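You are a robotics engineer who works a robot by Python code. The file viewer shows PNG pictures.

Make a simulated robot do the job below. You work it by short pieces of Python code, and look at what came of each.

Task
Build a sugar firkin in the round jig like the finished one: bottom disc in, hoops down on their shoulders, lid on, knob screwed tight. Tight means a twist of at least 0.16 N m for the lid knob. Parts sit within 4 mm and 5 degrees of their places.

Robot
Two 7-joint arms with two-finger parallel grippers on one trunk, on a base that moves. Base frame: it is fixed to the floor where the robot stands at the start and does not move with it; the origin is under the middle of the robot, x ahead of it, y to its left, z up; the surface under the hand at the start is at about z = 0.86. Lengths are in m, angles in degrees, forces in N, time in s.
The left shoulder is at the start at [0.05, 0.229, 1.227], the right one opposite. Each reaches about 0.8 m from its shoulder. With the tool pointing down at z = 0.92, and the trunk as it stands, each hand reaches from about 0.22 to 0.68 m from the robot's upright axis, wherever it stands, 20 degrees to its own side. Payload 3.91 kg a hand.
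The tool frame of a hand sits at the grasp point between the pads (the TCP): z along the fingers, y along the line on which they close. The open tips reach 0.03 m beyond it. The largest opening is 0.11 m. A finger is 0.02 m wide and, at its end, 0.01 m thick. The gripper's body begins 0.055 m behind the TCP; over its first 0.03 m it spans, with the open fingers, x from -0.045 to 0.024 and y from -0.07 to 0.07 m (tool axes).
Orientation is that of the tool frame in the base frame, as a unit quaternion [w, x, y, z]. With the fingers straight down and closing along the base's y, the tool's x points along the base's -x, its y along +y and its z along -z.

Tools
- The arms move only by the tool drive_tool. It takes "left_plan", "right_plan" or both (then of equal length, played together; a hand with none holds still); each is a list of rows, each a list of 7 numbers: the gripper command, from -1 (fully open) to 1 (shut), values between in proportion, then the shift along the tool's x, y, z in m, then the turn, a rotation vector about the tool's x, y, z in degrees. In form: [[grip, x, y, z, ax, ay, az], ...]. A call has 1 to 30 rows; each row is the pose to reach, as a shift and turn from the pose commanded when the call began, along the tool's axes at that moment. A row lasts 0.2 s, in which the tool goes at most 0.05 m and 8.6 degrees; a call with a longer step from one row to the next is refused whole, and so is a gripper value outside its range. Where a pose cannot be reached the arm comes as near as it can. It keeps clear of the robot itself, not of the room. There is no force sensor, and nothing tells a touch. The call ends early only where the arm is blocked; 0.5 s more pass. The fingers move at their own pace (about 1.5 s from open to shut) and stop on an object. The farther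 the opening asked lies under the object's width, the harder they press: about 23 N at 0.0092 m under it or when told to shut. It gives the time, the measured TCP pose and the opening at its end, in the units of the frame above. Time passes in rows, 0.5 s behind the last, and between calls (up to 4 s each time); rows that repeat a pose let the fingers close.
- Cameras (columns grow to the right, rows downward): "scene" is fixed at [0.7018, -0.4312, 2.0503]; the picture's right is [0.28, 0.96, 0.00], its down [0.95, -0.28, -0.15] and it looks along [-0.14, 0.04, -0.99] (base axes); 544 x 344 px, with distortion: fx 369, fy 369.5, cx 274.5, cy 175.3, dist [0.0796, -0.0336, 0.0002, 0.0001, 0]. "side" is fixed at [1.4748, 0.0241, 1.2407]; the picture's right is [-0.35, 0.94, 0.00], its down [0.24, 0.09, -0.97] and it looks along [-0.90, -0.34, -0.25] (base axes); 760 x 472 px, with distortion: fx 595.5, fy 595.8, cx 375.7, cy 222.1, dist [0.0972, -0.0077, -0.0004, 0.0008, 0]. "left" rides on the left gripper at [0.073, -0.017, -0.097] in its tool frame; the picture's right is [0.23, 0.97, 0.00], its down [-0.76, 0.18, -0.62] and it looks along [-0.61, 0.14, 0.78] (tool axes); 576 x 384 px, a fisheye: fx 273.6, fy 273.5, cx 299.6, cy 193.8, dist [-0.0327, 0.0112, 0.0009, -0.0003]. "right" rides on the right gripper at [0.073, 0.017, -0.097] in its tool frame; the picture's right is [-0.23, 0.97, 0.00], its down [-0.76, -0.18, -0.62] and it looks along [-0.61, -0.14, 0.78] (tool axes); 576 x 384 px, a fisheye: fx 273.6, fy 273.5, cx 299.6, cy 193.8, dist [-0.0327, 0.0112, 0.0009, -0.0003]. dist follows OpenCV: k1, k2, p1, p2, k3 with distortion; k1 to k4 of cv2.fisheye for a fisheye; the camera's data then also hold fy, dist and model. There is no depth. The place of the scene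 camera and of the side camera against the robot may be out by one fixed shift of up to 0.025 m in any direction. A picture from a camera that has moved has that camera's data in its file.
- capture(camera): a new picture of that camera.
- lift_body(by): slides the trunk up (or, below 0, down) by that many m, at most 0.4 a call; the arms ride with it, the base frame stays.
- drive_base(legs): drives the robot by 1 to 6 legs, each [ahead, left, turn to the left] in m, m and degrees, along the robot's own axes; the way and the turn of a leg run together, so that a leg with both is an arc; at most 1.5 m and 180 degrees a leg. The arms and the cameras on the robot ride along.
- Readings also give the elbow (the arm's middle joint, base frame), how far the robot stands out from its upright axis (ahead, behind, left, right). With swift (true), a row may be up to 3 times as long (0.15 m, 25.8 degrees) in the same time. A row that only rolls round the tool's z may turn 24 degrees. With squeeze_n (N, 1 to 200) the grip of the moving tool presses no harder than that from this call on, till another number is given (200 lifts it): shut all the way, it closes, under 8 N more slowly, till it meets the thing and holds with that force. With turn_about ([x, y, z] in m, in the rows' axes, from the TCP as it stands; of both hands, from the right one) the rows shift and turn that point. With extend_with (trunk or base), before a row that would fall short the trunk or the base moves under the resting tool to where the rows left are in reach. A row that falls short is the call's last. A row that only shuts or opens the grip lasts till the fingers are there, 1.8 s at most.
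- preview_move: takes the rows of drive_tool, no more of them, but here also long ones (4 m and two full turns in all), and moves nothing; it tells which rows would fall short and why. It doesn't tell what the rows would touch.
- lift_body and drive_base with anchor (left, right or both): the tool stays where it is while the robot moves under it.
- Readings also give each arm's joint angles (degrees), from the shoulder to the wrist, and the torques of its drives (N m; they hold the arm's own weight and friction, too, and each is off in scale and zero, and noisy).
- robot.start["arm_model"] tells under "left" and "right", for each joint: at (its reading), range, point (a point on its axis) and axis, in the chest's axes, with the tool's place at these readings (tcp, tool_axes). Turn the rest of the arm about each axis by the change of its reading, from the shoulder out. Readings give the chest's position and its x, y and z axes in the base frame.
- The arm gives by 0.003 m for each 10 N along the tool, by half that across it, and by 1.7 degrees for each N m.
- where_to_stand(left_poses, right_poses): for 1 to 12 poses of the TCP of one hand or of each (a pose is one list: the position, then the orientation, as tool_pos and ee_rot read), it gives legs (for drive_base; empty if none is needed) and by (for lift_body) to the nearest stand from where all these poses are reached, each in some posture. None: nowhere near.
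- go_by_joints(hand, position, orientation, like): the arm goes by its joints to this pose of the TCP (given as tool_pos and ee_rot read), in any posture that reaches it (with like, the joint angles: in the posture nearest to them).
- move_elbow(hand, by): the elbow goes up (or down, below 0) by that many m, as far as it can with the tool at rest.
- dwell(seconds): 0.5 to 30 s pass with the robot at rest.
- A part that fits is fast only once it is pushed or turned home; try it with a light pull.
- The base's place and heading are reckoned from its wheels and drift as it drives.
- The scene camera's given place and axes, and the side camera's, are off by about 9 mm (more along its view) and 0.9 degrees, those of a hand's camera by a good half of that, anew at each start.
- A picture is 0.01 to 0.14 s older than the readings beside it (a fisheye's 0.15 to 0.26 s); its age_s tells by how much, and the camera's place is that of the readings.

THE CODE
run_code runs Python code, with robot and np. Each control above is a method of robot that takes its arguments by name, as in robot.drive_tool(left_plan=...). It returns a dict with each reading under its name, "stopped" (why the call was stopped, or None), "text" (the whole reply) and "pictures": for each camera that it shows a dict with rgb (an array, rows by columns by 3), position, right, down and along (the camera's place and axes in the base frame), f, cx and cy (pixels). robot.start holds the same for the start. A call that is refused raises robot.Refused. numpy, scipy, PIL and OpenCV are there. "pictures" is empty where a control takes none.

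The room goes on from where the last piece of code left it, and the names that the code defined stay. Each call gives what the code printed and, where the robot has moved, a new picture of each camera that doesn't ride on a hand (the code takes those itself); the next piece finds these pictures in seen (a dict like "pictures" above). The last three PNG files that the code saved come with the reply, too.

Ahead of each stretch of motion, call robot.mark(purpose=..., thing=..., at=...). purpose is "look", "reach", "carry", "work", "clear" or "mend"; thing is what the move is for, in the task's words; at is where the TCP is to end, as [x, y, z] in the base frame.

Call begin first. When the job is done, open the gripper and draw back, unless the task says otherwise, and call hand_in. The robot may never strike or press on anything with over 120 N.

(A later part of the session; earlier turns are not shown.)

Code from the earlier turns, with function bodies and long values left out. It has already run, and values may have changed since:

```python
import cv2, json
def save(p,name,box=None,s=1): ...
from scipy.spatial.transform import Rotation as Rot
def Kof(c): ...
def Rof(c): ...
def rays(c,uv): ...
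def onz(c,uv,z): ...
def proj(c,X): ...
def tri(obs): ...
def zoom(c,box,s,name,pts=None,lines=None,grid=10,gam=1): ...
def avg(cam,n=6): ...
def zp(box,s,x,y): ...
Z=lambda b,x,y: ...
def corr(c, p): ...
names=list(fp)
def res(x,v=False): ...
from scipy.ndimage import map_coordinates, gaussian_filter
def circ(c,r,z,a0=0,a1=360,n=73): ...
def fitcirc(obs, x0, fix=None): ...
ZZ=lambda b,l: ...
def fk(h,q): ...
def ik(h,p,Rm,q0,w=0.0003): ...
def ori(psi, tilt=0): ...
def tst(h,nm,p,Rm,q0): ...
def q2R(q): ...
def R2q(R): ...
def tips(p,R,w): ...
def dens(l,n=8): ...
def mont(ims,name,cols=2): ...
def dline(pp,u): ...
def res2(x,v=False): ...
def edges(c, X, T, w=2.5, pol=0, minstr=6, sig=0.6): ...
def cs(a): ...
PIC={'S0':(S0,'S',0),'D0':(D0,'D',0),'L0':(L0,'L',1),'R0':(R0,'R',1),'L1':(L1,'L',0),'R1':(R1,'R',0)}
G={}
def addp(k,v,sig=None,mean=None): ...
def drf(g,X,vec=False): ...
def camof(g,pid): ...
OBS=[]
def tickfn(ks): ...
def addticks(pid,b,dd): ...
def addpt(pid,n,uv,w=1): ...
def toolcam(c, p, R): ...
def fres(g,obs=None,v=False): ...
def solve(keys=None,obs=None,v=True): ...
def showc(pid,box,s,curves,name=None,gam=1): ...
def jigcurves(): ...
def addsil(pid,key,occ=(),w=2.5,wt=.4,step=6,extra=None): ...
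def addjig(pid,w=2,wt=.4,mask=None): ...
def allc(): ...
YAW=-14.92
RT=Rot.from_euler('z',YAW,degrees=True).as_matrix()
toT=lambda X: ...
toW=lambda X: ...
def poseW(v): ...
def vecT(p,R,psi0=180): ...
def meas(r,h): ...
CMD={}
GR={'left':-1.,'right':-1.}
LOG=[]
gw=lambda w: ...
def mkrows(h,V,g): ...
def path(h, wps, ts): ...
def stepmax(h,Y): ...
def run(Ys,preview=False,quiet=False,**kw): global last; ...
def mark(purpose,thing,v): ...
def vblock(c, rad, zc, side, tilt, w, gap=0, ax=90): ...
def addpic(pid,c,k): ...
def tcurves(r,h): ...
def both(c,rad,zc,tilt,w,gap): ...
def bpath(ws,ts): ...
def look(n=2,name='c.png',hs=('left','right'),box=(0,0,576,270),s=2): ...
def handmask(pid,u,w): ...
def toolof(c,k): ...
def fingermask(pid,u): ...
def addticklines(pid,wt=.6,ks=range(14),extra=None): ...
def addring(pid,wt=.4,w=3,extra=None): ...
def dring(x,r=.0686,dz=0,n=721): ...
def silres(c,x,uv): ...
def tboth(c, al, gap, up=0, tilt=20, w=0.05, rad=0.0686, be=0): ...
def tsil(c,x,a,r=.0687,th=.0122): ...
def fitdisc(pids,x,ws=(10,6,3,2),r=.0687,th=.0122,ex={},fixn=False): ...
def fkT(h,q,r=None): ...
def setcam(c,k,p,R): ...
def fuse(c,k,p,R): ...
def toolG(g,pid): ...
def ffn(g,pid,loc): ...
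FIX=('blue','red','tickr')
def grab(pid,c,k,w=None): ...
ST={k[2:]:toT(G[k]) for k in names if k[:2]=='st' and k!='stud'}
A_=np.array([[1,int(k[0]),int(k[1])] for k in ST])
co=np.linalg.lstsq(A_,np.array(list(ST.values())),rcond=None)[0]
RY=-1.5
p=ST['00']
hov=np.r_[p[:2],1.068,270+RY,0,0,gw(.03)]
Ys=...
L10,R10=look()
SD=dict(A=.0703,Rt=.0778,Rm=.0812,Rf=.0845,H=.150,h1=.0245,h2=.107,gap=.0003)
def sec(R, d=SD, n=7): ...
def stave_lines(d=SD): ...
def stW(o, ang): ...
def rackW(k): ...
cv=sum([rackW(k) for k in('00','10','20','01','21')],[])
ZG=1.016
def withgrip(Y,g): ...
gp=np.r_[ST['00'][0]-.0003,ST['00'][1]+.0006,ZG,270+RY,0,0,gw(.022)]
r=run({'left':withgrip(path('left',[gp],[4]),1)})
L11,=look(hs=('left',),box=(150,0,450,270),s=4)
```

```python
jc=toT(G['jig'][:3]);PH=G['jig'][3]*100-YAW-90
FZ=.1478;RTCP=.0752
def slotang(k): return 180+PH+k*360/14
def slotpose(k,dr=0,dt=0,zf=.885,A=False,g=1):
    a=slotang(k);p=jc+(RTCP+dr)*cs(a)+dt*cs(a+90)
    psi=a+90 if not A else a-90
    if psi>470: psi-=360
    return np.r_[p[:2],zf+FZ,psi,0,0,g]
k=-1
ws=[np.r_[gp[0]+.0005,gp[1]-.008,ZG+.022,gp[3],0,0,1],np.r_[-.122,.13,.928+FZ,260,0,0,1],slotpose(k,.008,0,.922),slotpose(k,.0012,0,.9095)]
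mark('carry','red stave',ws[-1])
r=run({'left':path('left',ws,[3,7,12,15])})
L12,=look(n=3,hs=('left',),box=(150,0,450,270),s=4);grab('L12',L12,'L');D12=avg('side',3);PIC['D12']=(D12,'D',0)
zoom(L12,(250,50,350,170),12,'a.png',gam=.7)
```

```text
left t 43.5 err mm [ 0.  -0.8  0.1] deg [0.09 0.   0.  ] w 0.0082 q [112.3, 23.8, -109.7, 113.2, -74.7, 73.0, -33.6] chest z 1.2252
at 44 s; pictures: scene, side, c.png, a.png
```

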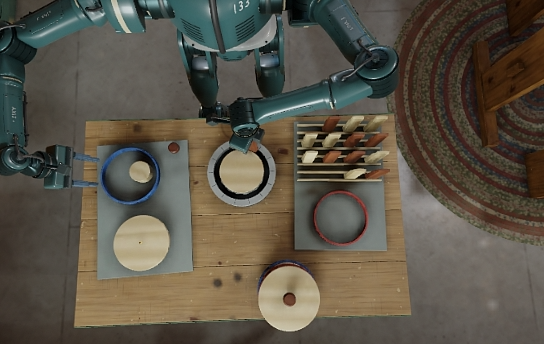

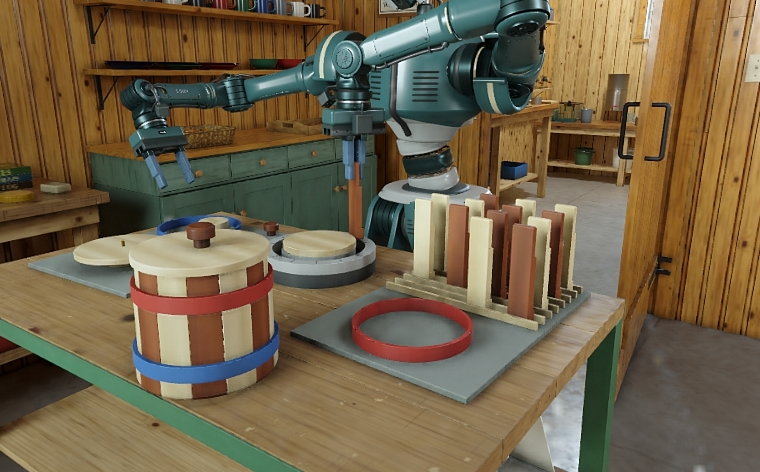

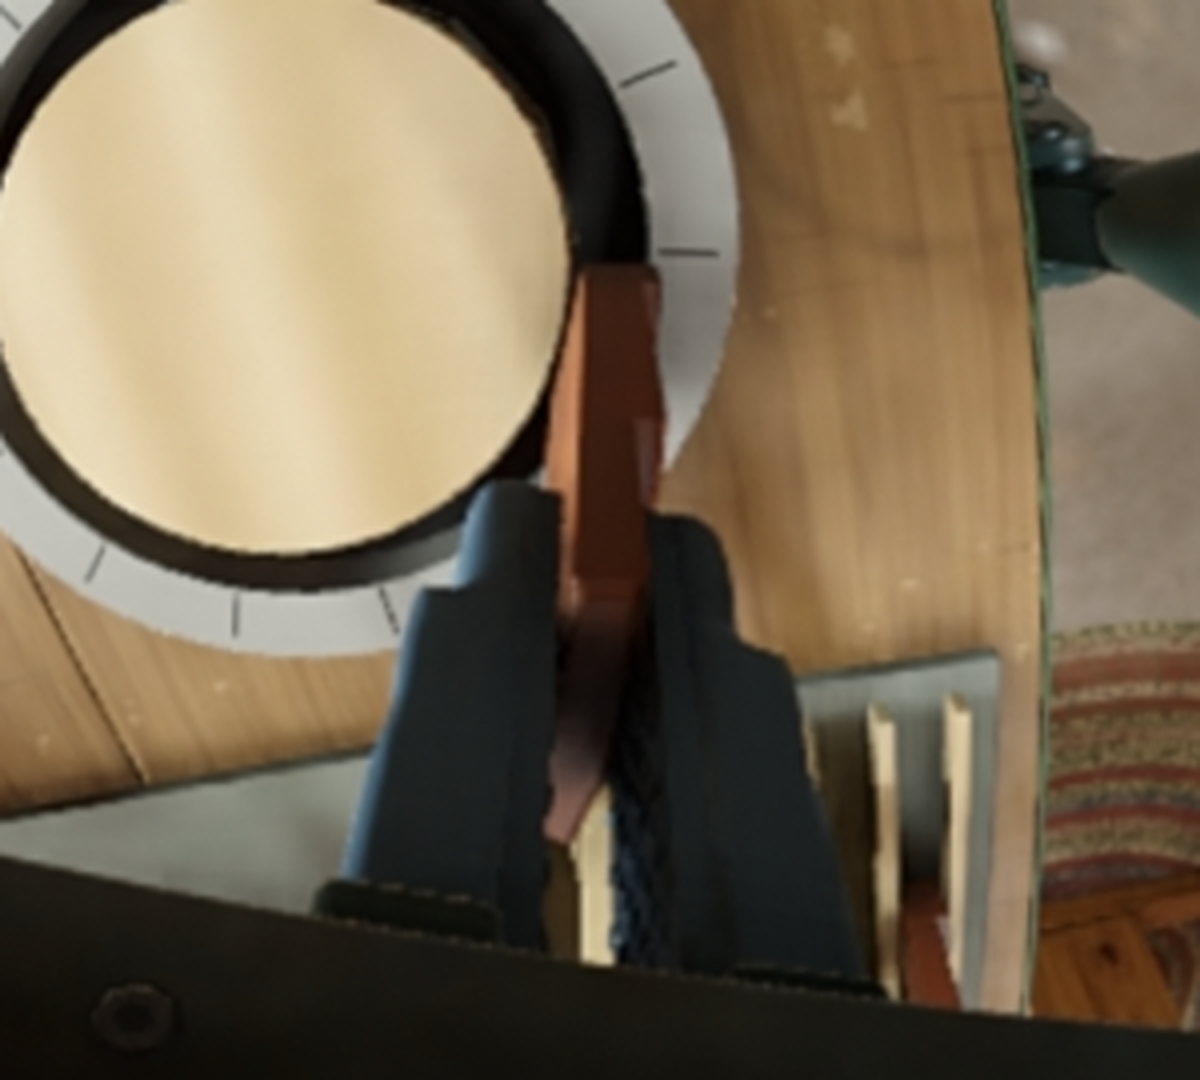

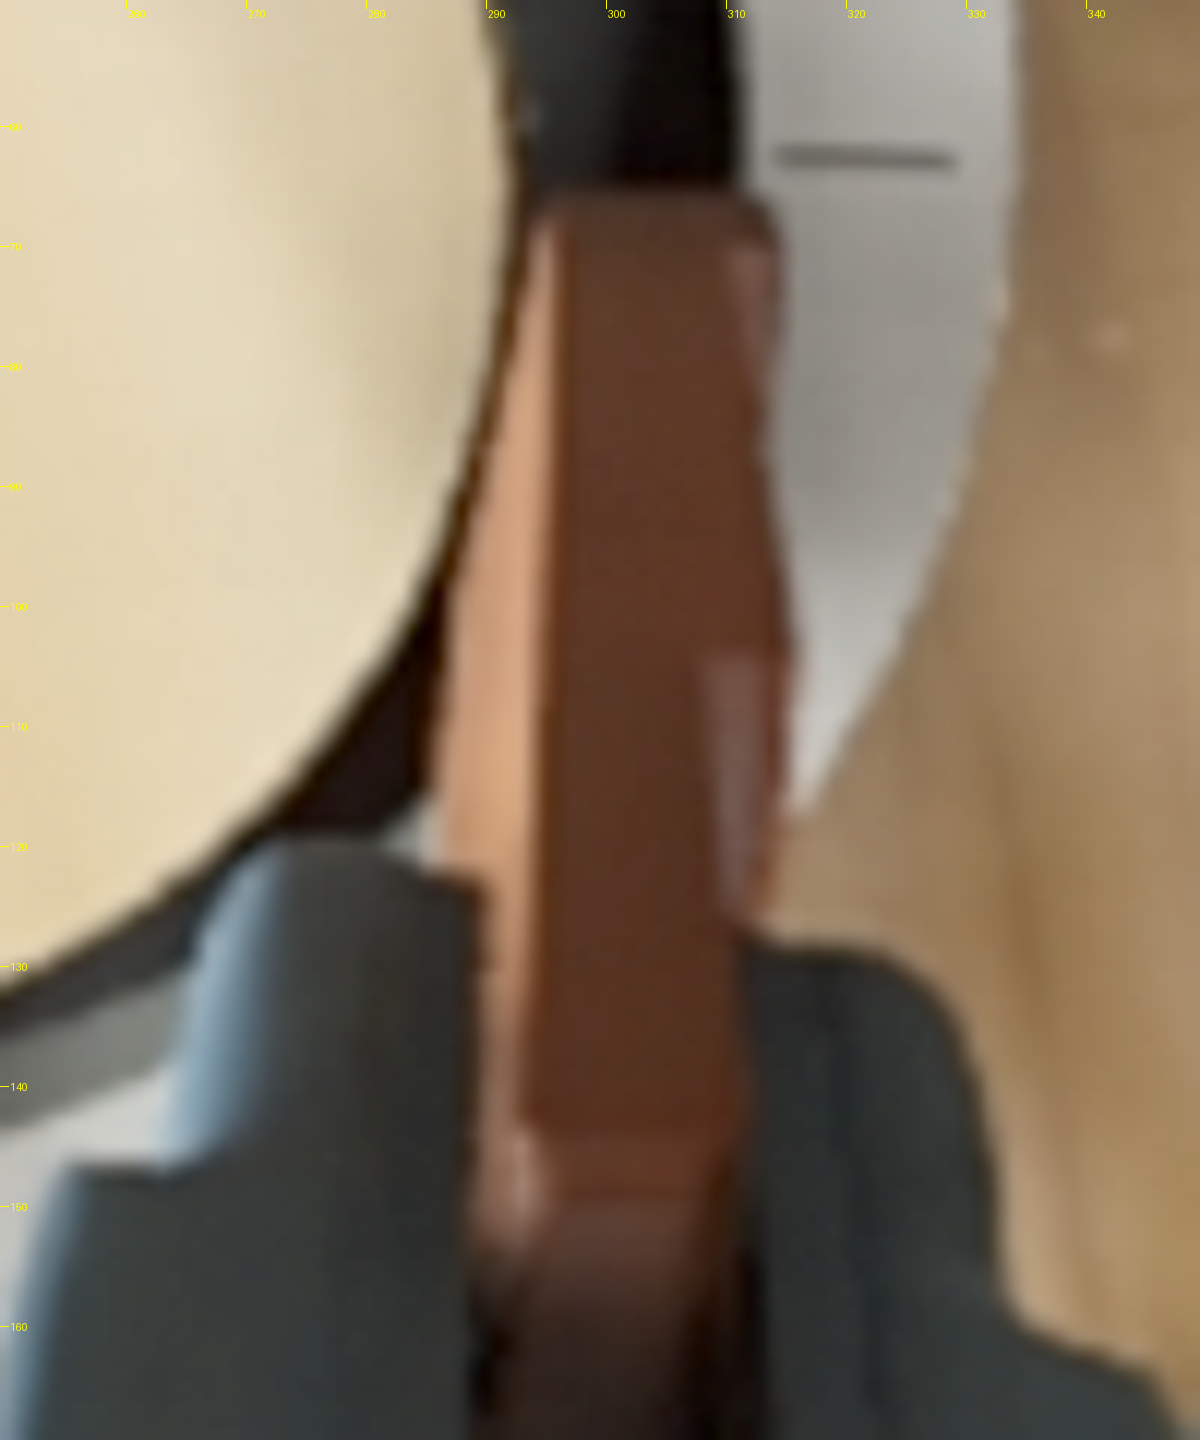

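```python
PLACED=[]
def stave_hull(c,o,ang,m=.002):
    M=RT@Rot.from_euler('z',ang,degrees=True).as_matrix()
    B=np.array([[u,v,z] for u in(-m,.016+m) for v in(-.019-m,.019+m) for z in np.linspace(0,.15+m,5)])@M.T+toW(o)
    return cv2.convexHull(proj(c,B).astype(np.float32))
def locate(pid,held=None,v=True,extra_hulls=()):
    for it in range(2):
        c=camof(G,pid);hs=[stave_hull(c,jc*[1,1,0]+.0703*cs(slotang(k))+[0,0,.885],slotang(k)) for k in PLACED]
        if held is not None:
            t=vecT(*toolG(G,pid));a=t[3]-90*held;hs.append(stave_hull(c,t[:3]-.005*cs(a)-[0,0,FZ],a))
        hs+=list(extra_hulls)
        ex=lambda u,X:np.array([all(cv2.pointPolygonTest(h,(float(a),float(b)),False)<0 for h in hs) for a,b in u])
        OBS[:]=[o for o in OBS if o[0]!=pid]
        addticklines(pid,extra=ex);addring(pid,extra=ex,w=2.5)
        solve(['n'+pid],[o for o in OBS if o[0]==pid],v=v and it==1)
    t=vecT(*toolG(G,pid),CMD['left' if pid[0]=='L' else 'right'][3])
    if v: print('true-cmd',np.round((t-CMD['left' if pid[0]=='L' else 'right'])*[1e3,1e3,1e3,1,1,1],2),'noise',np.round(G['n'+pid]*1e3,1))
    return t
locate('L12',1)
def inslot(X,k):
    a=slotang(k);d=toT(X)-jc*[1,1,0];return np.stack([d@cs(a),d@cs(a+90),d[...,2]],-1)
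c=camof(G,'L12');p,R=toolG(G,'L12');b=((250,50),12)
for nm,l,z in[('foot',[(550,190),(735,190)],0),('sh1',[(727,245),(778,245)],.0235),('sh2',[(698,652),(790,652)],.106),('cham',[(527,1135),(748,1135)],.146),('top',[(550,1200),(710,1200)],.15),('topfar',[Z0 for Z0 in[(445,1900),(525,1925)]],.15)]:
    X=onz(c,ZZ(b,l),p[2]-FZ+z);print(nm,np.round(inslot(X,k)*1e3,1).tolist(),'tool',np.round((X-p)@R*1e3,1).tolist())
j=G['jig'];a=slotang(k)
showc('L12',(230,20,370,240),7,jigcurves()+[circ(j,.0855,j[2]-.004),circ(j,.089,j[2])]+stW(jc*[1,1,0]+.0715*cs(a)+[0,0,p[2]-FZ],a),'a.png',gam=.6)
showc('D12',(310,130,400,280),9,jigcurves()+stW(jc*[1,1,0]+.0715*cs(a)+[0,0,p[2]-FZ],a),'b.png')
```

```text
L12 tickl 22 mean -0.08 rms 0.12
L12 ring 37 mean -0.15 rms 0.45
true-cmd [-0.93 -0.22  1.54  0.05 -0.01  0.03] noise [ 0.3  0.7 -1.  -0.4 -0.5  0.5]
foot [[71.9, 15.0, 911.0], [85.0, 18.0, 911.0]] tool [[14.4, -5.1, 147.8], [17.4, 8.0, 147.8]]
sh1 [[83.4, 18.6, 934.5], [86.7, 19.5, 934.5]] tool [[18.1, 6.3, 124.3], [18.9, 9.6, 124.3]]
sh2 [[79.2, 17.8, 1017.0], [83.1, 18.7, 1017.0]] tool [[17.2, 2.1, 41.8], [18.1, 6.0, 41.8]]
cham [[73.2, 13.8, 1057.0], [80.3, 15.4, 1057.0]] tool [[13.2, -3.9, 1.8], [14.8, 3.2, 1.8]]
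top [[74.1, 13.8, 1061.0], [79.0, 14.9, 1061.0]] tool [[13.2, -3.1, -2.2], [14.3, 1.9, -2.2]]
topfar [[76.7, -16.3, 1061.0], [79.8, -16.8, 1061.0]] tool [[-16.9, -0.5, -2.2], [-17.5, 2.7, -2.2]]
at 44 s; pictures: a.png, b.png
```

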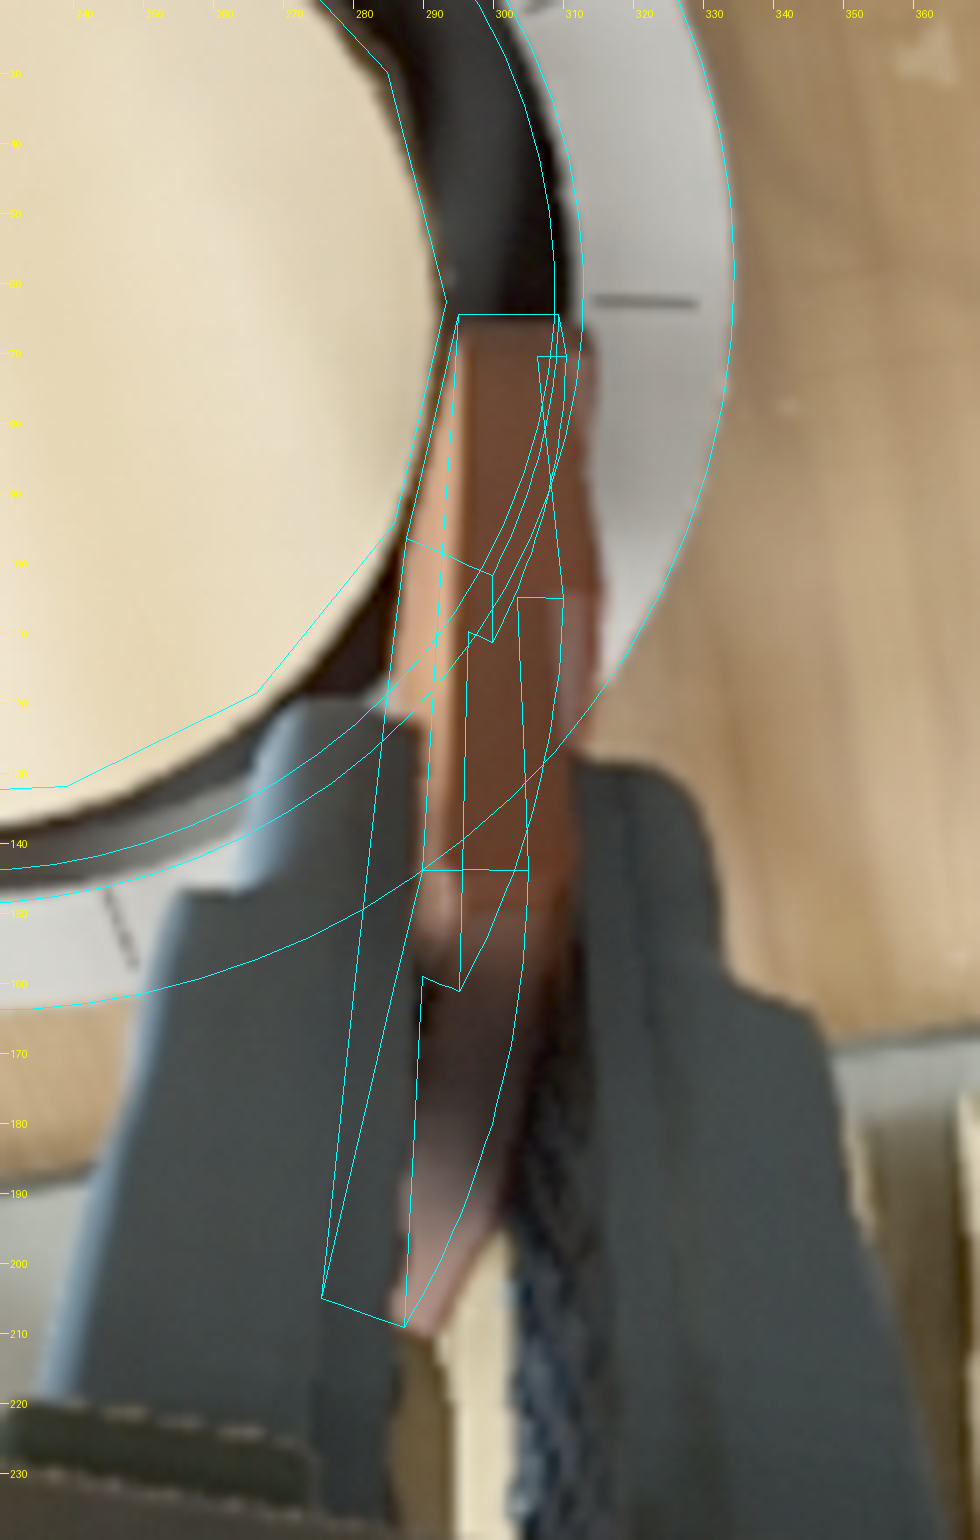

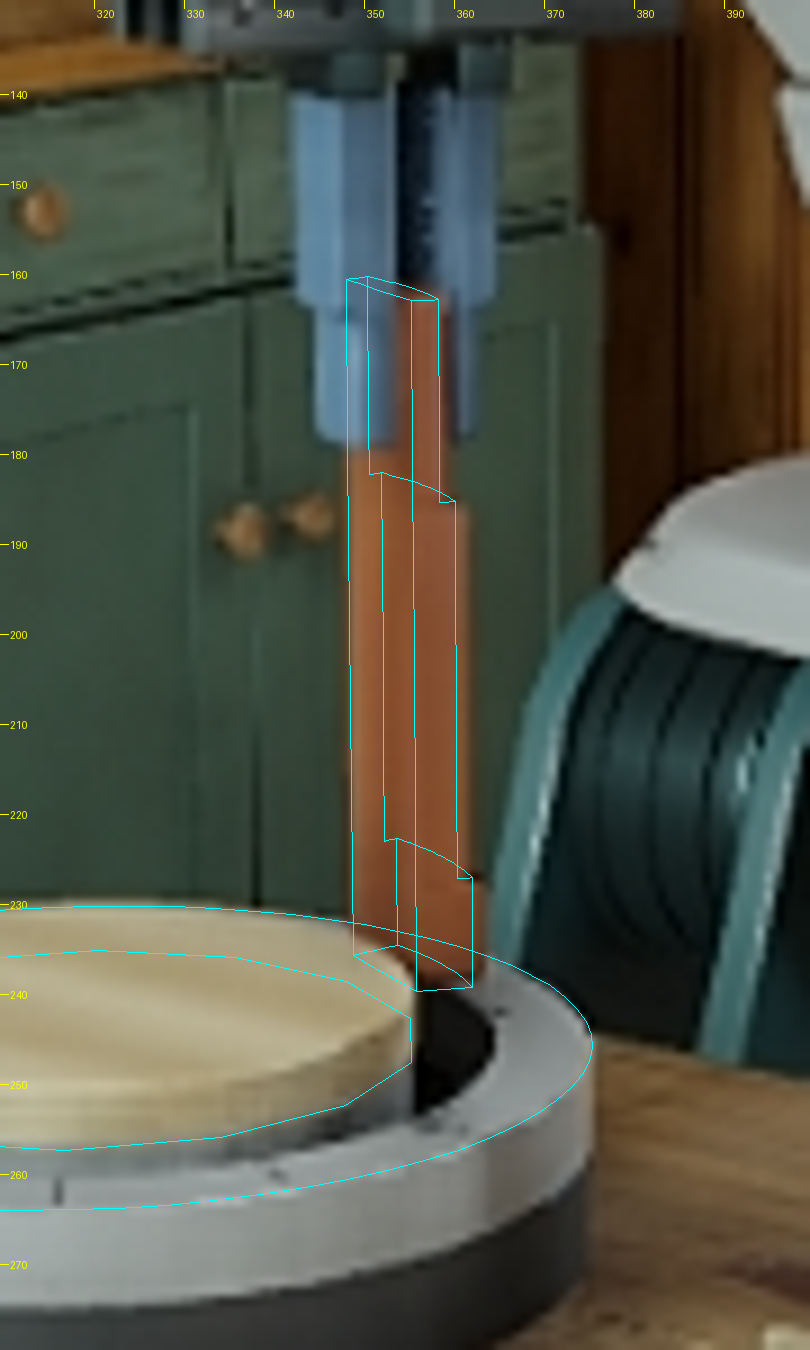

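```python
SD.update(A=.0701,Rt=.0794,Rm=.0834,Rf=.087,h1=.0235,h2=.106)
pre=CMD['left'].copy();a=slotang(k)
def off(v,a,dr=0,dt=0,dz=0,g=1): return np.r_[v[:3]+dr*cs(a)+dt*cs(a+90)+[0,0,dz],v[3:6],g]
ws=[off(pre,a,-.0012,0,-.005),off(pre,a,-.0016,0,-.0262)]
mark('carry','red stave',ws[-1])
r=run({'left':path('left',ws,[2,6])})
L13,=look(n=3,hs=('left',),box=(150,0,450,270),s=4);grab('L13',L13,'L');D13=avg('side',3);PIC['D13']=(D13,'D',0)
t=locate('L13',1);print(t,t[2]-FZ)
showc('D13',(310,140,400,280),9,stW(jc*[1,1,0]+.0701*cs(a)+[0,0,.885],a),'b.png')
```

```text
left t 44.9 err mm [-1.5 -1.4 -0.4] deg [ 0.09  0.1  -0.05] w 0.0082 q [109.5, 23.0, -111.6, 113.0, -78.1, 70.7, -32.6] chest z 1.2253
L13 tickl 23 mean -0.07 rms 0.12
L13 ring 39 mean -0.20 rms 0.26
true-cmd [-1.35 -0.74  3.56 -0.01  0.06 -0.01] noise [ 1.   2.8 -2.8 -0.7 -0.3  0.7]
[ -0.0693   0.0333   1.0347 244.2613   0.062   -0.015 ] 0.8868606435969071
at 45 s; pictures: scene, side, c.png, b.png
```

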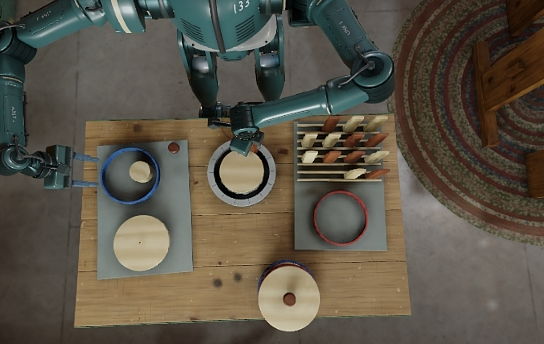

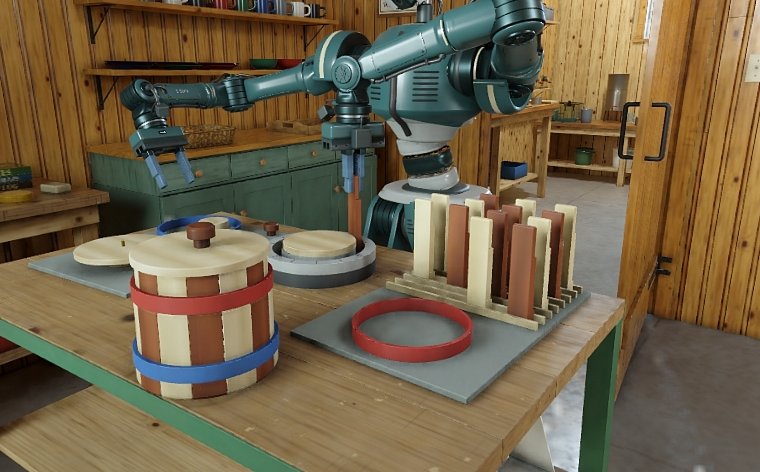

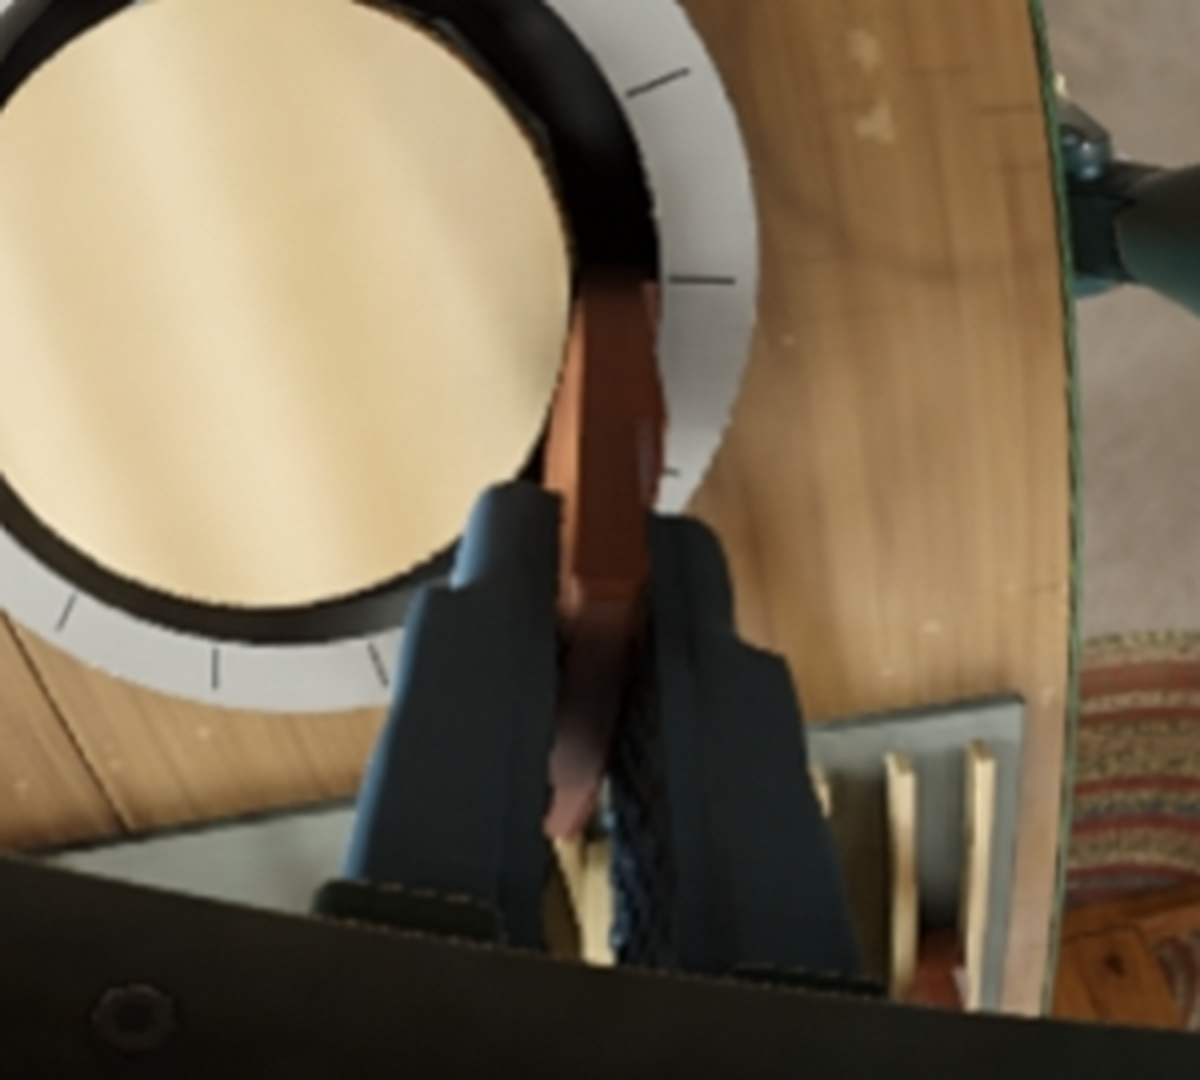

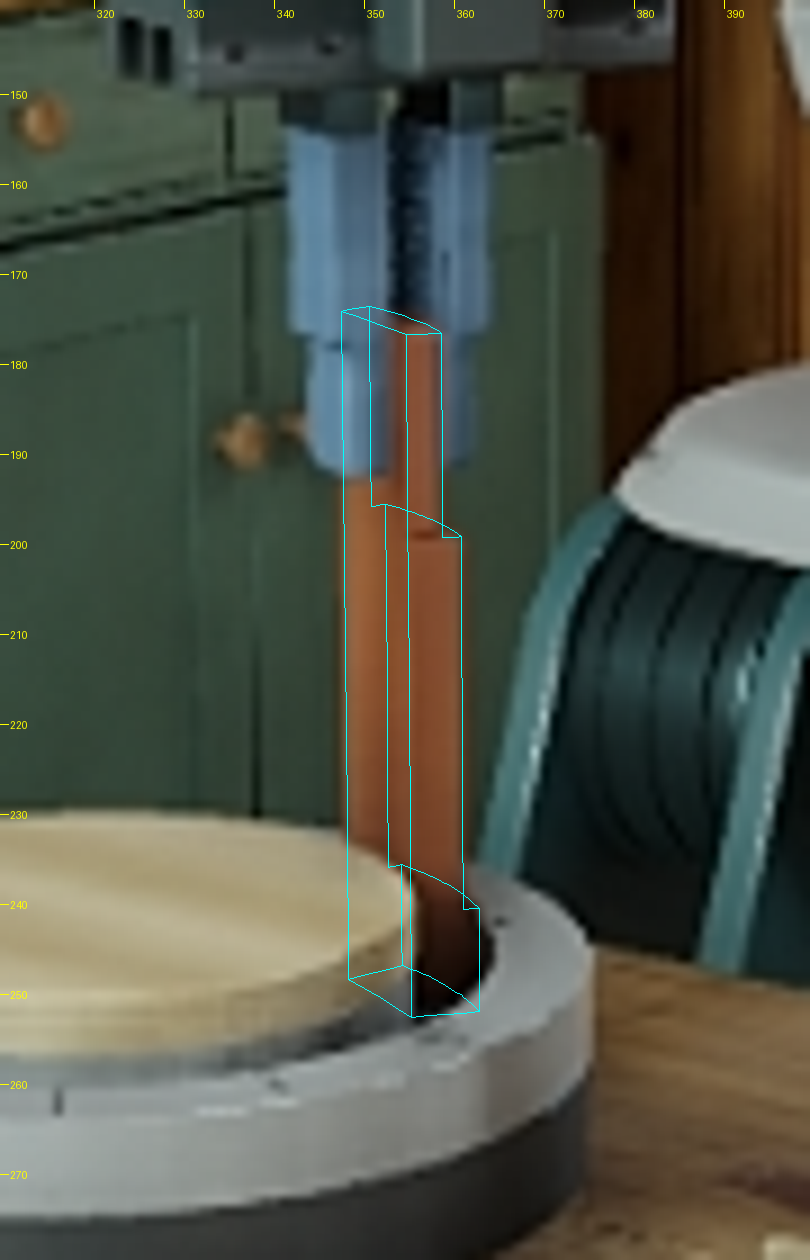

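```python
solve([k_ for k_ in G if k_ not in FIX],v=False)
for k_ in['L','fing','jig','jigr','nL12','nL13','nL9','nL8','nL4']:print(k_,G[k_])
def auto(h,wps,mins=None,v=.034,w=7.0):
    P_=np.vstack([np.r_[CMD[h],GR[h]],np.array(wps)]);d=np.linalg.norm(np.diff(P_[:,:3],axis=0),axis=1);an=np.linalg.norm(np.diff(P_[:,3:6],axis=0),axis=1)
    base=np.maximum(np.maximum(d/v,an/w),mins if mins is not None else 1.)
    for sc in np.arange(1,3,.03):
        ts=np.cumsum(base*sc);ts=ts*np.ceil(ts[-1])/ts[-1];ts[-1]=round(ts[-1]);Y=path(h,wps,ts);a,b=stepmax(h,Y)
        if a<.046 and b<8.45: return Y
    raise ValueError
def rung(h,Y,**kw):
    while len(Y)>30:
        run({h:Y[:len(Y)//2]},**kw);Y=Y[len(Y)//2:]
    return run({h:Y},**kw)
COL={'00':'red','01':'red','02':'pale','03':'pale','10':'pale','11':'pale','12':'red','13':'red','20':'pale','21':'red','22':'red','23':'pale','32':'pale','33':'red'}
def fetch(key,A=False,release=True):
    global KEY
    KEY=key;h='left';c=CMD[h].copy();go=gw(.024);psi=270+RY+(180 if A else 0)
    gp=np.r_[ST[key][0]-.0002,ST[key][1]+.0008,ZG,psi,0,0,gw(.022)]
    mark('reach',COL[key]+' stave',gp)
    rows=[np.r_[c,go]];GR[h]=go
    d=gp[:3]-c[:3];d[2]=0;L_=np.linalg.norm(d);d/=L_;dp=psi-c[3]
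    ws=[np.r_[c[:2]+d[:2]*.001,c[2]+.034,c[3],0,0,go],np.r_[c[:2]+d[:2]*L_*.3,1.092,c[3]+dp*.3,0,0,gw(.028)],np.r_[gp[:2]-d[:2]*L_*.2,1.082,psi-dp*.13,0,0,gw(.03)],np.r_[gp[:2],1.048,psi,0,0,gw(.028)],gp]
    Y=withgrip(np.vstack([rows,auto(h,ws,[2,2,1,2,2.5])]),1)
    return Y
PLACED.append(-1)
Y=fetch('10');print(len(Y));r=rung('left',Y)
Lg,=look(hs=('left',),box=(150,0,450,270),s=3)
```

```text
L [ 0.0017  0.0053  0.0088 -0.0057 -0.0017  0.0054]
fing [0.0098 0.0564 0.0298]
jig [ 0.4789 -0.4727  0.9051  0.7507]
jigr [0.0966 0.1079 0.0696]
nL12 [ 0.0001  0.0003 -0.0005 -0.0002 -0.0006  0.0003]
nL13 [ 0.0007  0.0024 -0.0021 -0.0007 -0.0003  0.0004]
nL9 [-0.     -0.0003  0.0004  0.0003  0.0003  0.0004]
nL8 [ 0.0001 -0.0001 -0.0002  0.0003  0.0003  0.0001]
nL4 [ 0.0002  0.0006  0.0001 -0.0002 -0.0003  0.0014]
14
left t 49.1 err mm [-0.1 -1.  -0.7] deg [-0.09  0.23  0.12] w 0.0083 q [113.2, 58.7, -121.6, 125.7, -86.8, 73.5, -29.9] chest z 1.2286
at 49 s; pictures: scene, side, c.png
```

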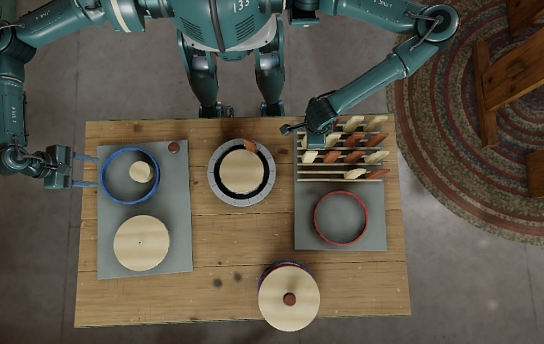

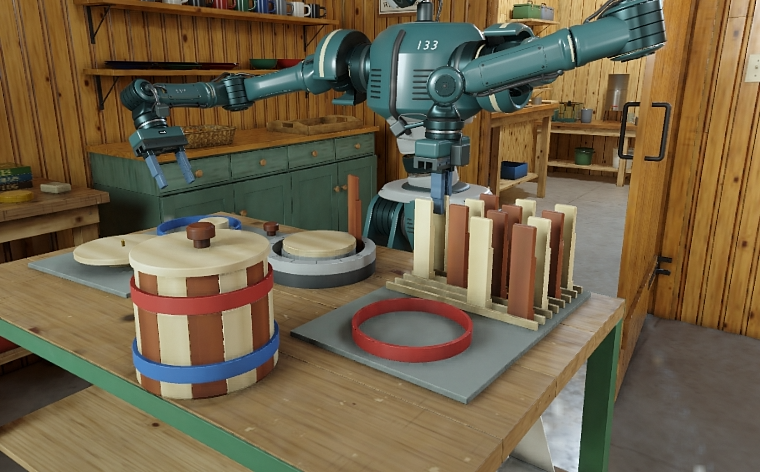

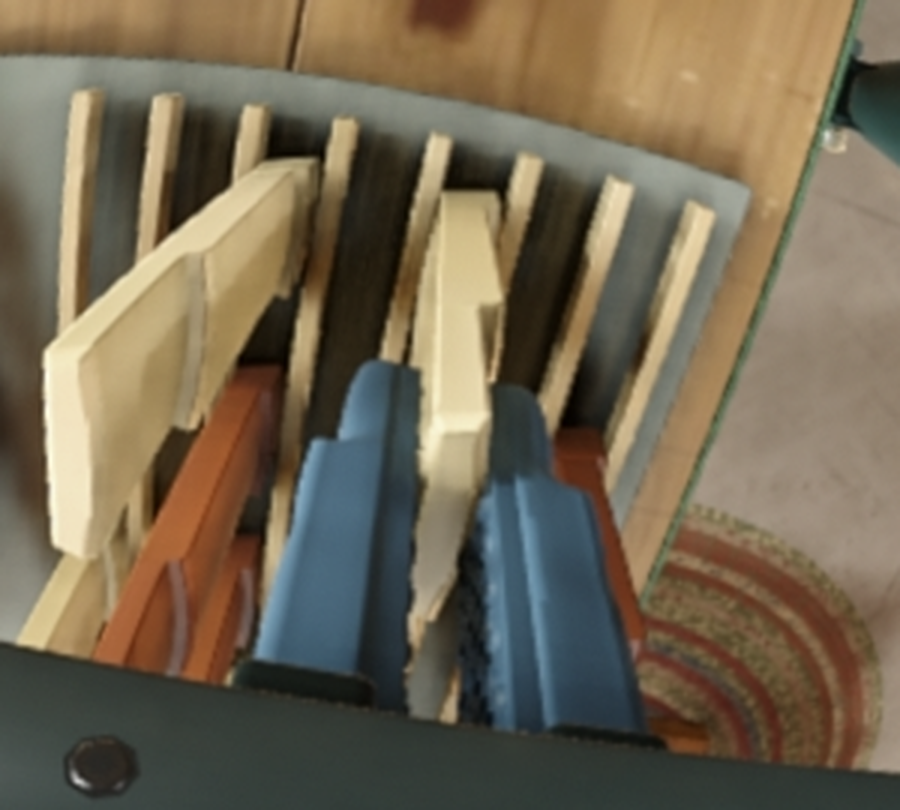

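```python
RACK=[k_ for k_ in COL if k_ not in('00',)]
def poly(o,ang):
    s=sec(SD['Rf'])[:-1];return np.array(o)[:2]+s@Rot.from_euler('z',ang,degrees=True).as_matrix()[:2,:2].T
def pdist(A,B):
    best=-1
    for P_,Q in((A,B),(B,A)):
        e=np.roll(P_,-1,0)-P_;n=np.c_[e[:,1],-e[:,0]];n/=np.linalg.norm(n,axis=1)[:,None]
        n*=np.sign(((P_-P_.mean(0))*n).sum(1))[:,None]
        best=max(best,max(((Q-p)@nn).min() for p,nn in zip(P_,n)))
    return best
def clear(Y,A=False):
    V=np.vstack([CMD['left'],Y[:,:6]]);V=dens(V,4);out=[]
    obs=[('s%d'%k,poly(jc+.0701*cs(slotang(k)),slotang(k))) for k in PLACED]+[('r'+k,poly(ST[k]-.0043*cs(180+RY),180+RY)) for k in RACK if k!=KEY]
    for v in V:
        a=v[3]+(90 if A else -90);P_=poly(v[:3]-.005*cs(a),a);d=[(pdist(P_,q),n) for n,q in obs]
        m=min(d) if d else (1,'');out.append((m[0],m[1],v[2]-FZ,np.linalg.norm(P_-jc[:2],axis=1).min()))
    return ' '.join('%.0f%s'%(o[0]*1e3,o[1]) for o in out[3::4]),min(o[0] for o in out),min([o[2] for o in out if o[3]<.069] or [1]),min([o[2] for o in out if o[3]<.11] or [1])
def lift0(dz=.02,dy=-.008): c=CMD['left'];return np.r_[c[0]-dy*np.sin(np.radians(RY)),c[1]+dy,c[2]+dz,c[3],0,0,1]
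def wp(x,y,zf,psi): return np.r_[x,y,zf+FZ,psi,0,0,1]
k=0
ws=[lift0(),wp(-.106,.12,.926,269),wp(-.108,.02,.927,270),slotpose(k,.009,.007,.921),slotpose(k,.0005,.0025,.9085)]
Y=auto('left',ws,[2,1,1,2,2.5]);cl=clear(Y);print(len(Y),cl)
def pid_next():
    global PN
    PN+=1;return 'L%d'%PN
PN=13
def inspect(held=1,box=(262,40,342,165),extra=True):
    pid=pid_next();c=avg('left',3);grab(pid,c,'L');t=locate(pid,held)
    a=slotang(k);print(pid,'tcp in slot',np.round(inslot(toW(t[:3]),k)*1e3,1),'yaw',round((t[3]-90*held-a+180)%360-180,2))
    return pid,t
if cl[1]>.001:
    mark('carry',COL[KEY]+' stave',ws[-1]);r=rung('left',Y);RACK.remove(KEY)
    pid,t=inspect()
    mont([zoom(PIC[pid][0],(262,40,342,165),10,None,gam=.7),zoom(L12,(262,40,342,165),10,None,gam=.7)],'a.png')
```

```text
13 ('30r11 35r11 40r20 53r20 59s-1 38s-1 22s-1 18s-1 12s-1 9s-1 8s-1 5s-1 3s-1', np.float64(0.003155802912433942), 1, np.float64(0.9084999999999999))
left t 52.0 err mm [-0.2 -1.1  1.8] deg [-0.18  0.27 -0.21] w 0.0082 q [112.4, 17.2, -109.3, 110.3, -73.1, 71.5, -5.0] chest z 1.2265
L14 tickl 23 mean -0.02 rms 0.10
L14 ring 39 mean -0.08 rms 0.28
true-cmd [-0.9  -1.89  1.94 -0.17  0.3  -0.24] noise [ 0.6 -0.2 -0.6  0.4  0.4  0.6]
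L14 tcp in slot [  76.6    4.4 1058.2] yaw -0.17
at 52 s; pictures: scene, side, a.png
```

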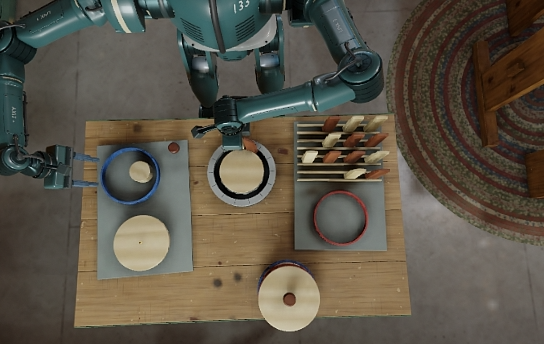

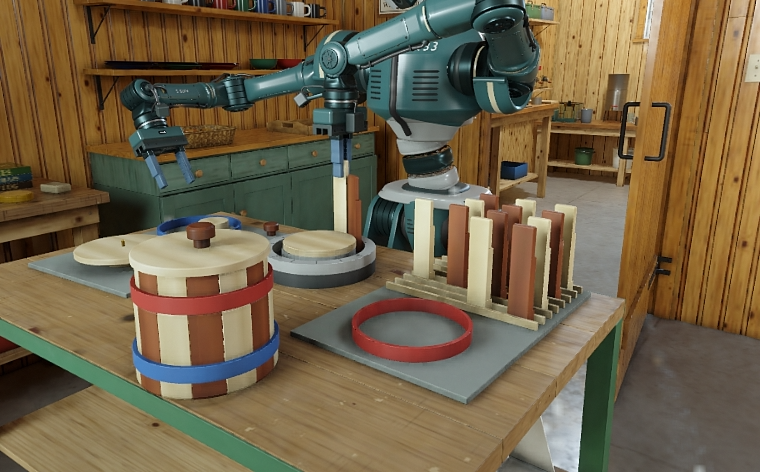

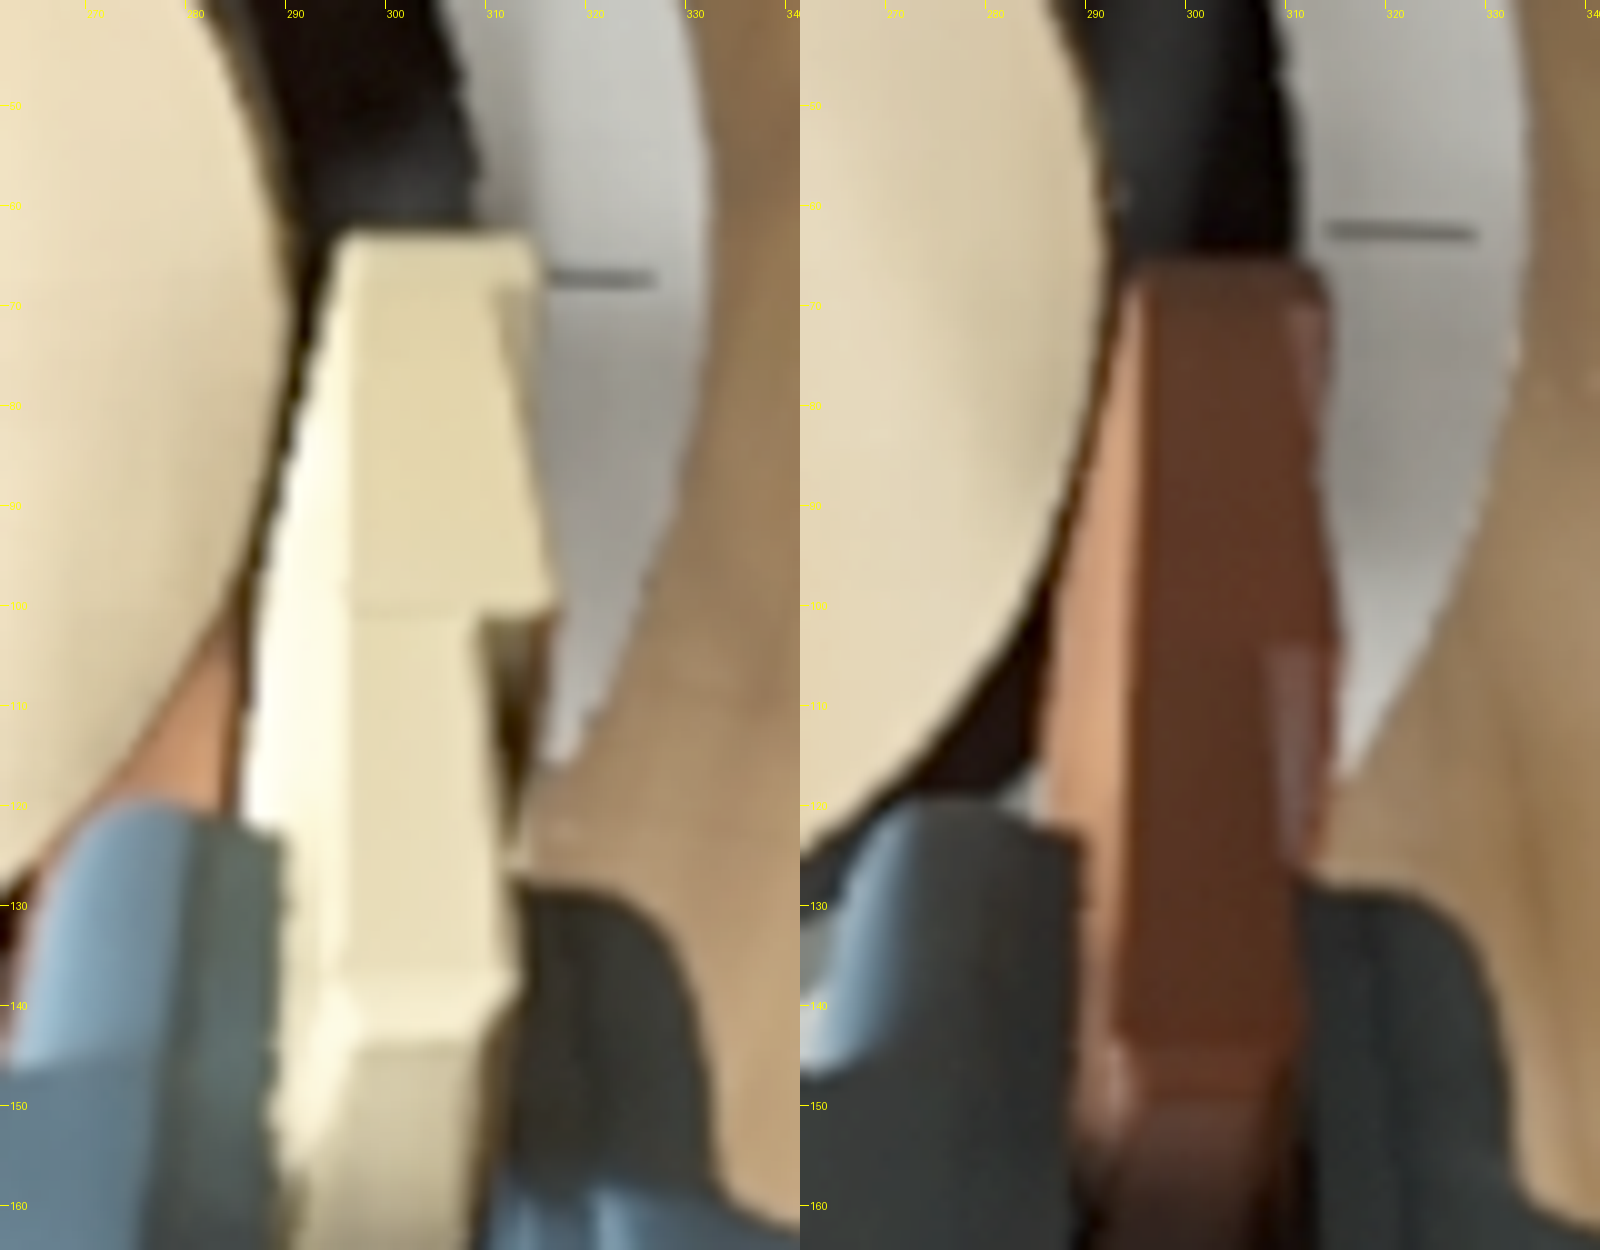

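```python
def rowedge(c,cols,r0,r1,sign=0):
    g=gaussian_filter((c['rgb']/255.)**1.8,(.4,.4,0));rr=np.arange(r0-.5,r1+.51,.1)
    pf=np.mean([np.stack([map_coordinates(g[...,j],[rr,np.full(len(rr),cc)],order=3) for j in range(3)],-1) for cc in cols],0)
    d=pf[10:]-pf[:-10];m=np.linalg.norm(d,axis=1) if sign==0 else sign*d.mean(1);return rr[5:-5][m.argmax()]
def intool(pid,uv,z):
    c=camof(G,pid);p,R=toolG(G,pid);d=rays(c,[uv])[0]@R;o=(c['position']-p)@R;return o+d*(z-o[2])/d[2]
def inhand(pid):
    c=PIC[pid][0];f=rowedge(c,[299,301,303,305,307],58,72,1);s2=rowedge(c,[310,311,312],94,112)
    return f,s2,intool(pid,(303,f),FZ)[0],intool(pid,(311,s2),FZ-.106)[0]
ref=inhand('L12');print(ref,inhand('L14'),inhand('L11'),inhand('L13'))
X0=-.0006
def xoff(pid):
    h=inhand(pid);a,b=h[2]-ref[2],h[3]-ref[3];print('rows %.1f %.1f  offsets mm foot %.1f shoulder %.1f'%(h[0],h[1],a*1e3,b*1e3));return a+X0,b+X0
def insert_plan(pid,t,xo,held=1,vt=.0002,u1=.0706,u2=.0702,zend=.8848):
    a=slotang(k);p,R=poseW(t);foot=inslot(p+R@[xo,-.005*held,FZ],k);print('foot u,v,z',np.round(foot*1e3,1))
    c=CMD['left'].copy();c2=c.copy();c2[3]-=(t[3]-90*held-a+180)%360-180;c2[4:6]-=t[4:6]*.8
    # shift of the foot that this turn makes
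    sh=inslot(poseW(c2)[0]+poseW(c2)[1]@[xo,-.005*held,FZ],k)-inslot(poseW(c)[0]+poseW(c)[1]@[xo,-.005*held,FZ],k);f=foot+sh
    zf=c[2]-FZ+np.clip(foot[2]-(c[2]-FZ),-.002,.001)
    return [off(c2,a,u1-f[0],vt+.0004*np.sign(f[1]-vt)-f[1],.9055-zf),off(c2,a,(u1+u2)/2-f[0],vt-f[1],.899-zf),off(c2,a,u2-f[0],vt-f[1],zend-zf)]
def insert(ws,held=1):
    mark('carry',COL[KEY]+' stave',ws[-1]);r=run({'left':path('left',ws,[2,3.5,7])})
    p2,t2=inspect(held);return p2,t2
xo=xoff(pid);ws=insert_plan(pid,t,np.mean(xo));pid2,t2=insert(ws)
def showring(name='b.png',box=(255,150,395,290),s=8):
    global PN
    c=avg('side',3);PIC['Dx']=(c,'D',0);return showc('Dx',box,s,[circ(G['jig'],.0794,1.035),circ(G['jig'],.0834,.991)],name)
mont([zoom(PIC[pid2][0],(232,30,352,165),8,None,gam=.7),showring(None)],'a.png')
```

```text
(np.float64(65.70000000000012), np.float64(104.39999999999938), np.float64(0.015480257939530173), np.float64(0.01726937472068993)) (np.float64(63.500000000000085), np.float64(100.89999999999958), np.float64(0.01748870422825617), np.float64(0.019185643617113016)) (np.float64(65.60000000000011), np.float64(103.9999999999994), np.float64(0.015571673132512155), np.float64(0.017489200507206745)) (np.float64(72.0000000000002), np.float64(104.49999999999937), np.float64(0.0096960156134012), np.float64(0.017214384437882653))
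rows 63.5 100.9  offsets mm foot 2.0 shoulder 1.9
foot u,v,z [ 72.2   6.5 910.4]
left t 53.7 err mm [-0.7 -1.   0. ] deg [-0.1   0.04  0.11] w 0.0082 q [110.3, 17.2, -111.8, 111.1, -76.8, 69.4, -3.6] chest z 1.2265
L15 tickl 21 mean -0.03 rms 0.08
L15 ring 36 mean -0.14 rms 0.26
true-cmd [-0.81 -0.57  1.19 -0.06  0.01  0.16] noise [ 0.1  0.4 -1.2 -0.4 -0.5 -0. ]
L15 tcp in slot [  75.    -2.6 1032.8] yaw 0.11
at 54 s; pictures: scene, side
```

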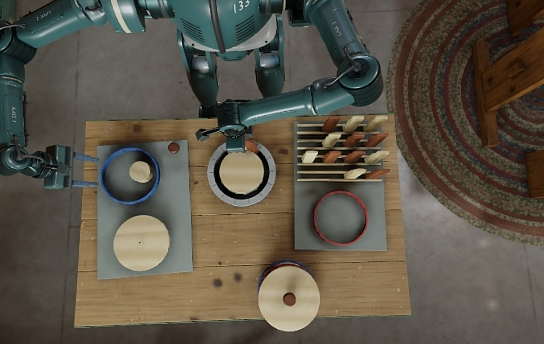

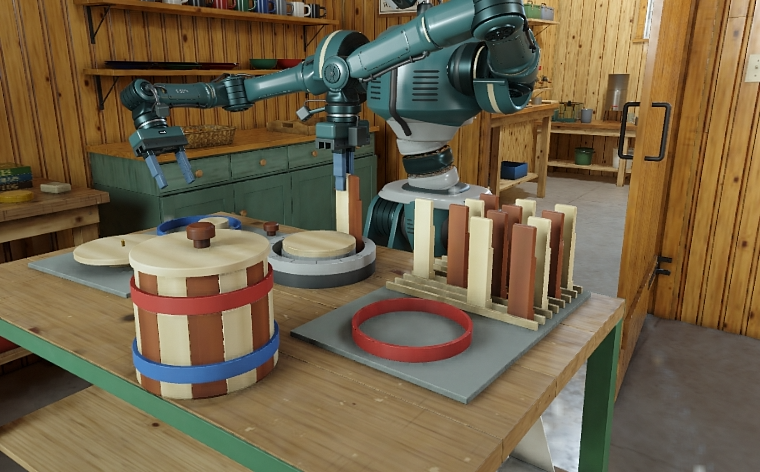

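```python
print(xoff(pid2))
mont([zoom(PIC[pid2][0],(232,30,352,165),8,None,gam=.7),showring(None,(300,160,390,280),9)],'m1.png')
for h,cm,m,q,w in LOG[-8:]:
    p,R,_=fk(h,q);A=Rot.from_euler('z',-13.36,degrees=True).as_matrix()
    f=vecT(np.array([.045,-.3888,1.2263])+A@p,A@R,cm[3]);print(h,'meas-cmd',np.round((m-cm)*[1e3,1e3,1e3,1,1,1],1),'fk-cmd',np.round((f-cm)*[1e3,1e3,1e3,1,1,1],1))
```

```text
rows 69.8 100.8  offsets mm foot -3.8 shoulder 2.0
(np.float64(-0.00435855491003272), np.float64(0.0013707842888377349))
left meas-cmd [ 0.6 -0.3  0.7  0.2  0.5  0.2] fk-cmd [-0.3 -1.  -0.4  0.1  0.4  0.3]
right meas-cmd [ 2.1  1.2 -0.9 -0.1  0.3  0.1] fk-cmd [ 2.1  0.4 -1.6 -0.1  0.1  0.2]
left meas-cmd [-1.6 -2.  -1.1  0.2  0.3  0. ] fk-cmd [-0.8 -1.5 -2.1  0.1  0.2  0.1]
left meas-cmd [ 0.  -0.8  0.1  0.1  0.   0. ] fk-cmd [ 0.  -1.7  1.   0.1  0.1  0.1]
left meas-cmd [-1.5 -1.4 -0.4  0.1  0.1 -0. ] fk-cmd [-0.3 -2.2  1.5  0.1  0.1  0.1]
left meas-cmd [-0.1 -1.  -0.7 -0.1  0.2  0.1] fk-cmd [ 0.7 -0.6 -2.4 -0.1  0.4  0.1]
left meas-cmd [-0.2 -1.1  1.8 -0.2  0.3 -0.2] fk-cmd [ 0.3 -1.7  0.4 -0.1  0.3 -0.2]
left meas-cmd [-0.7 -1.   0.  -0.1  0.   0.1] fk-cmd [-0.3 -1.4  0.1  0.   0.   0.1]
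at 54 s; pictures: m1.png
```

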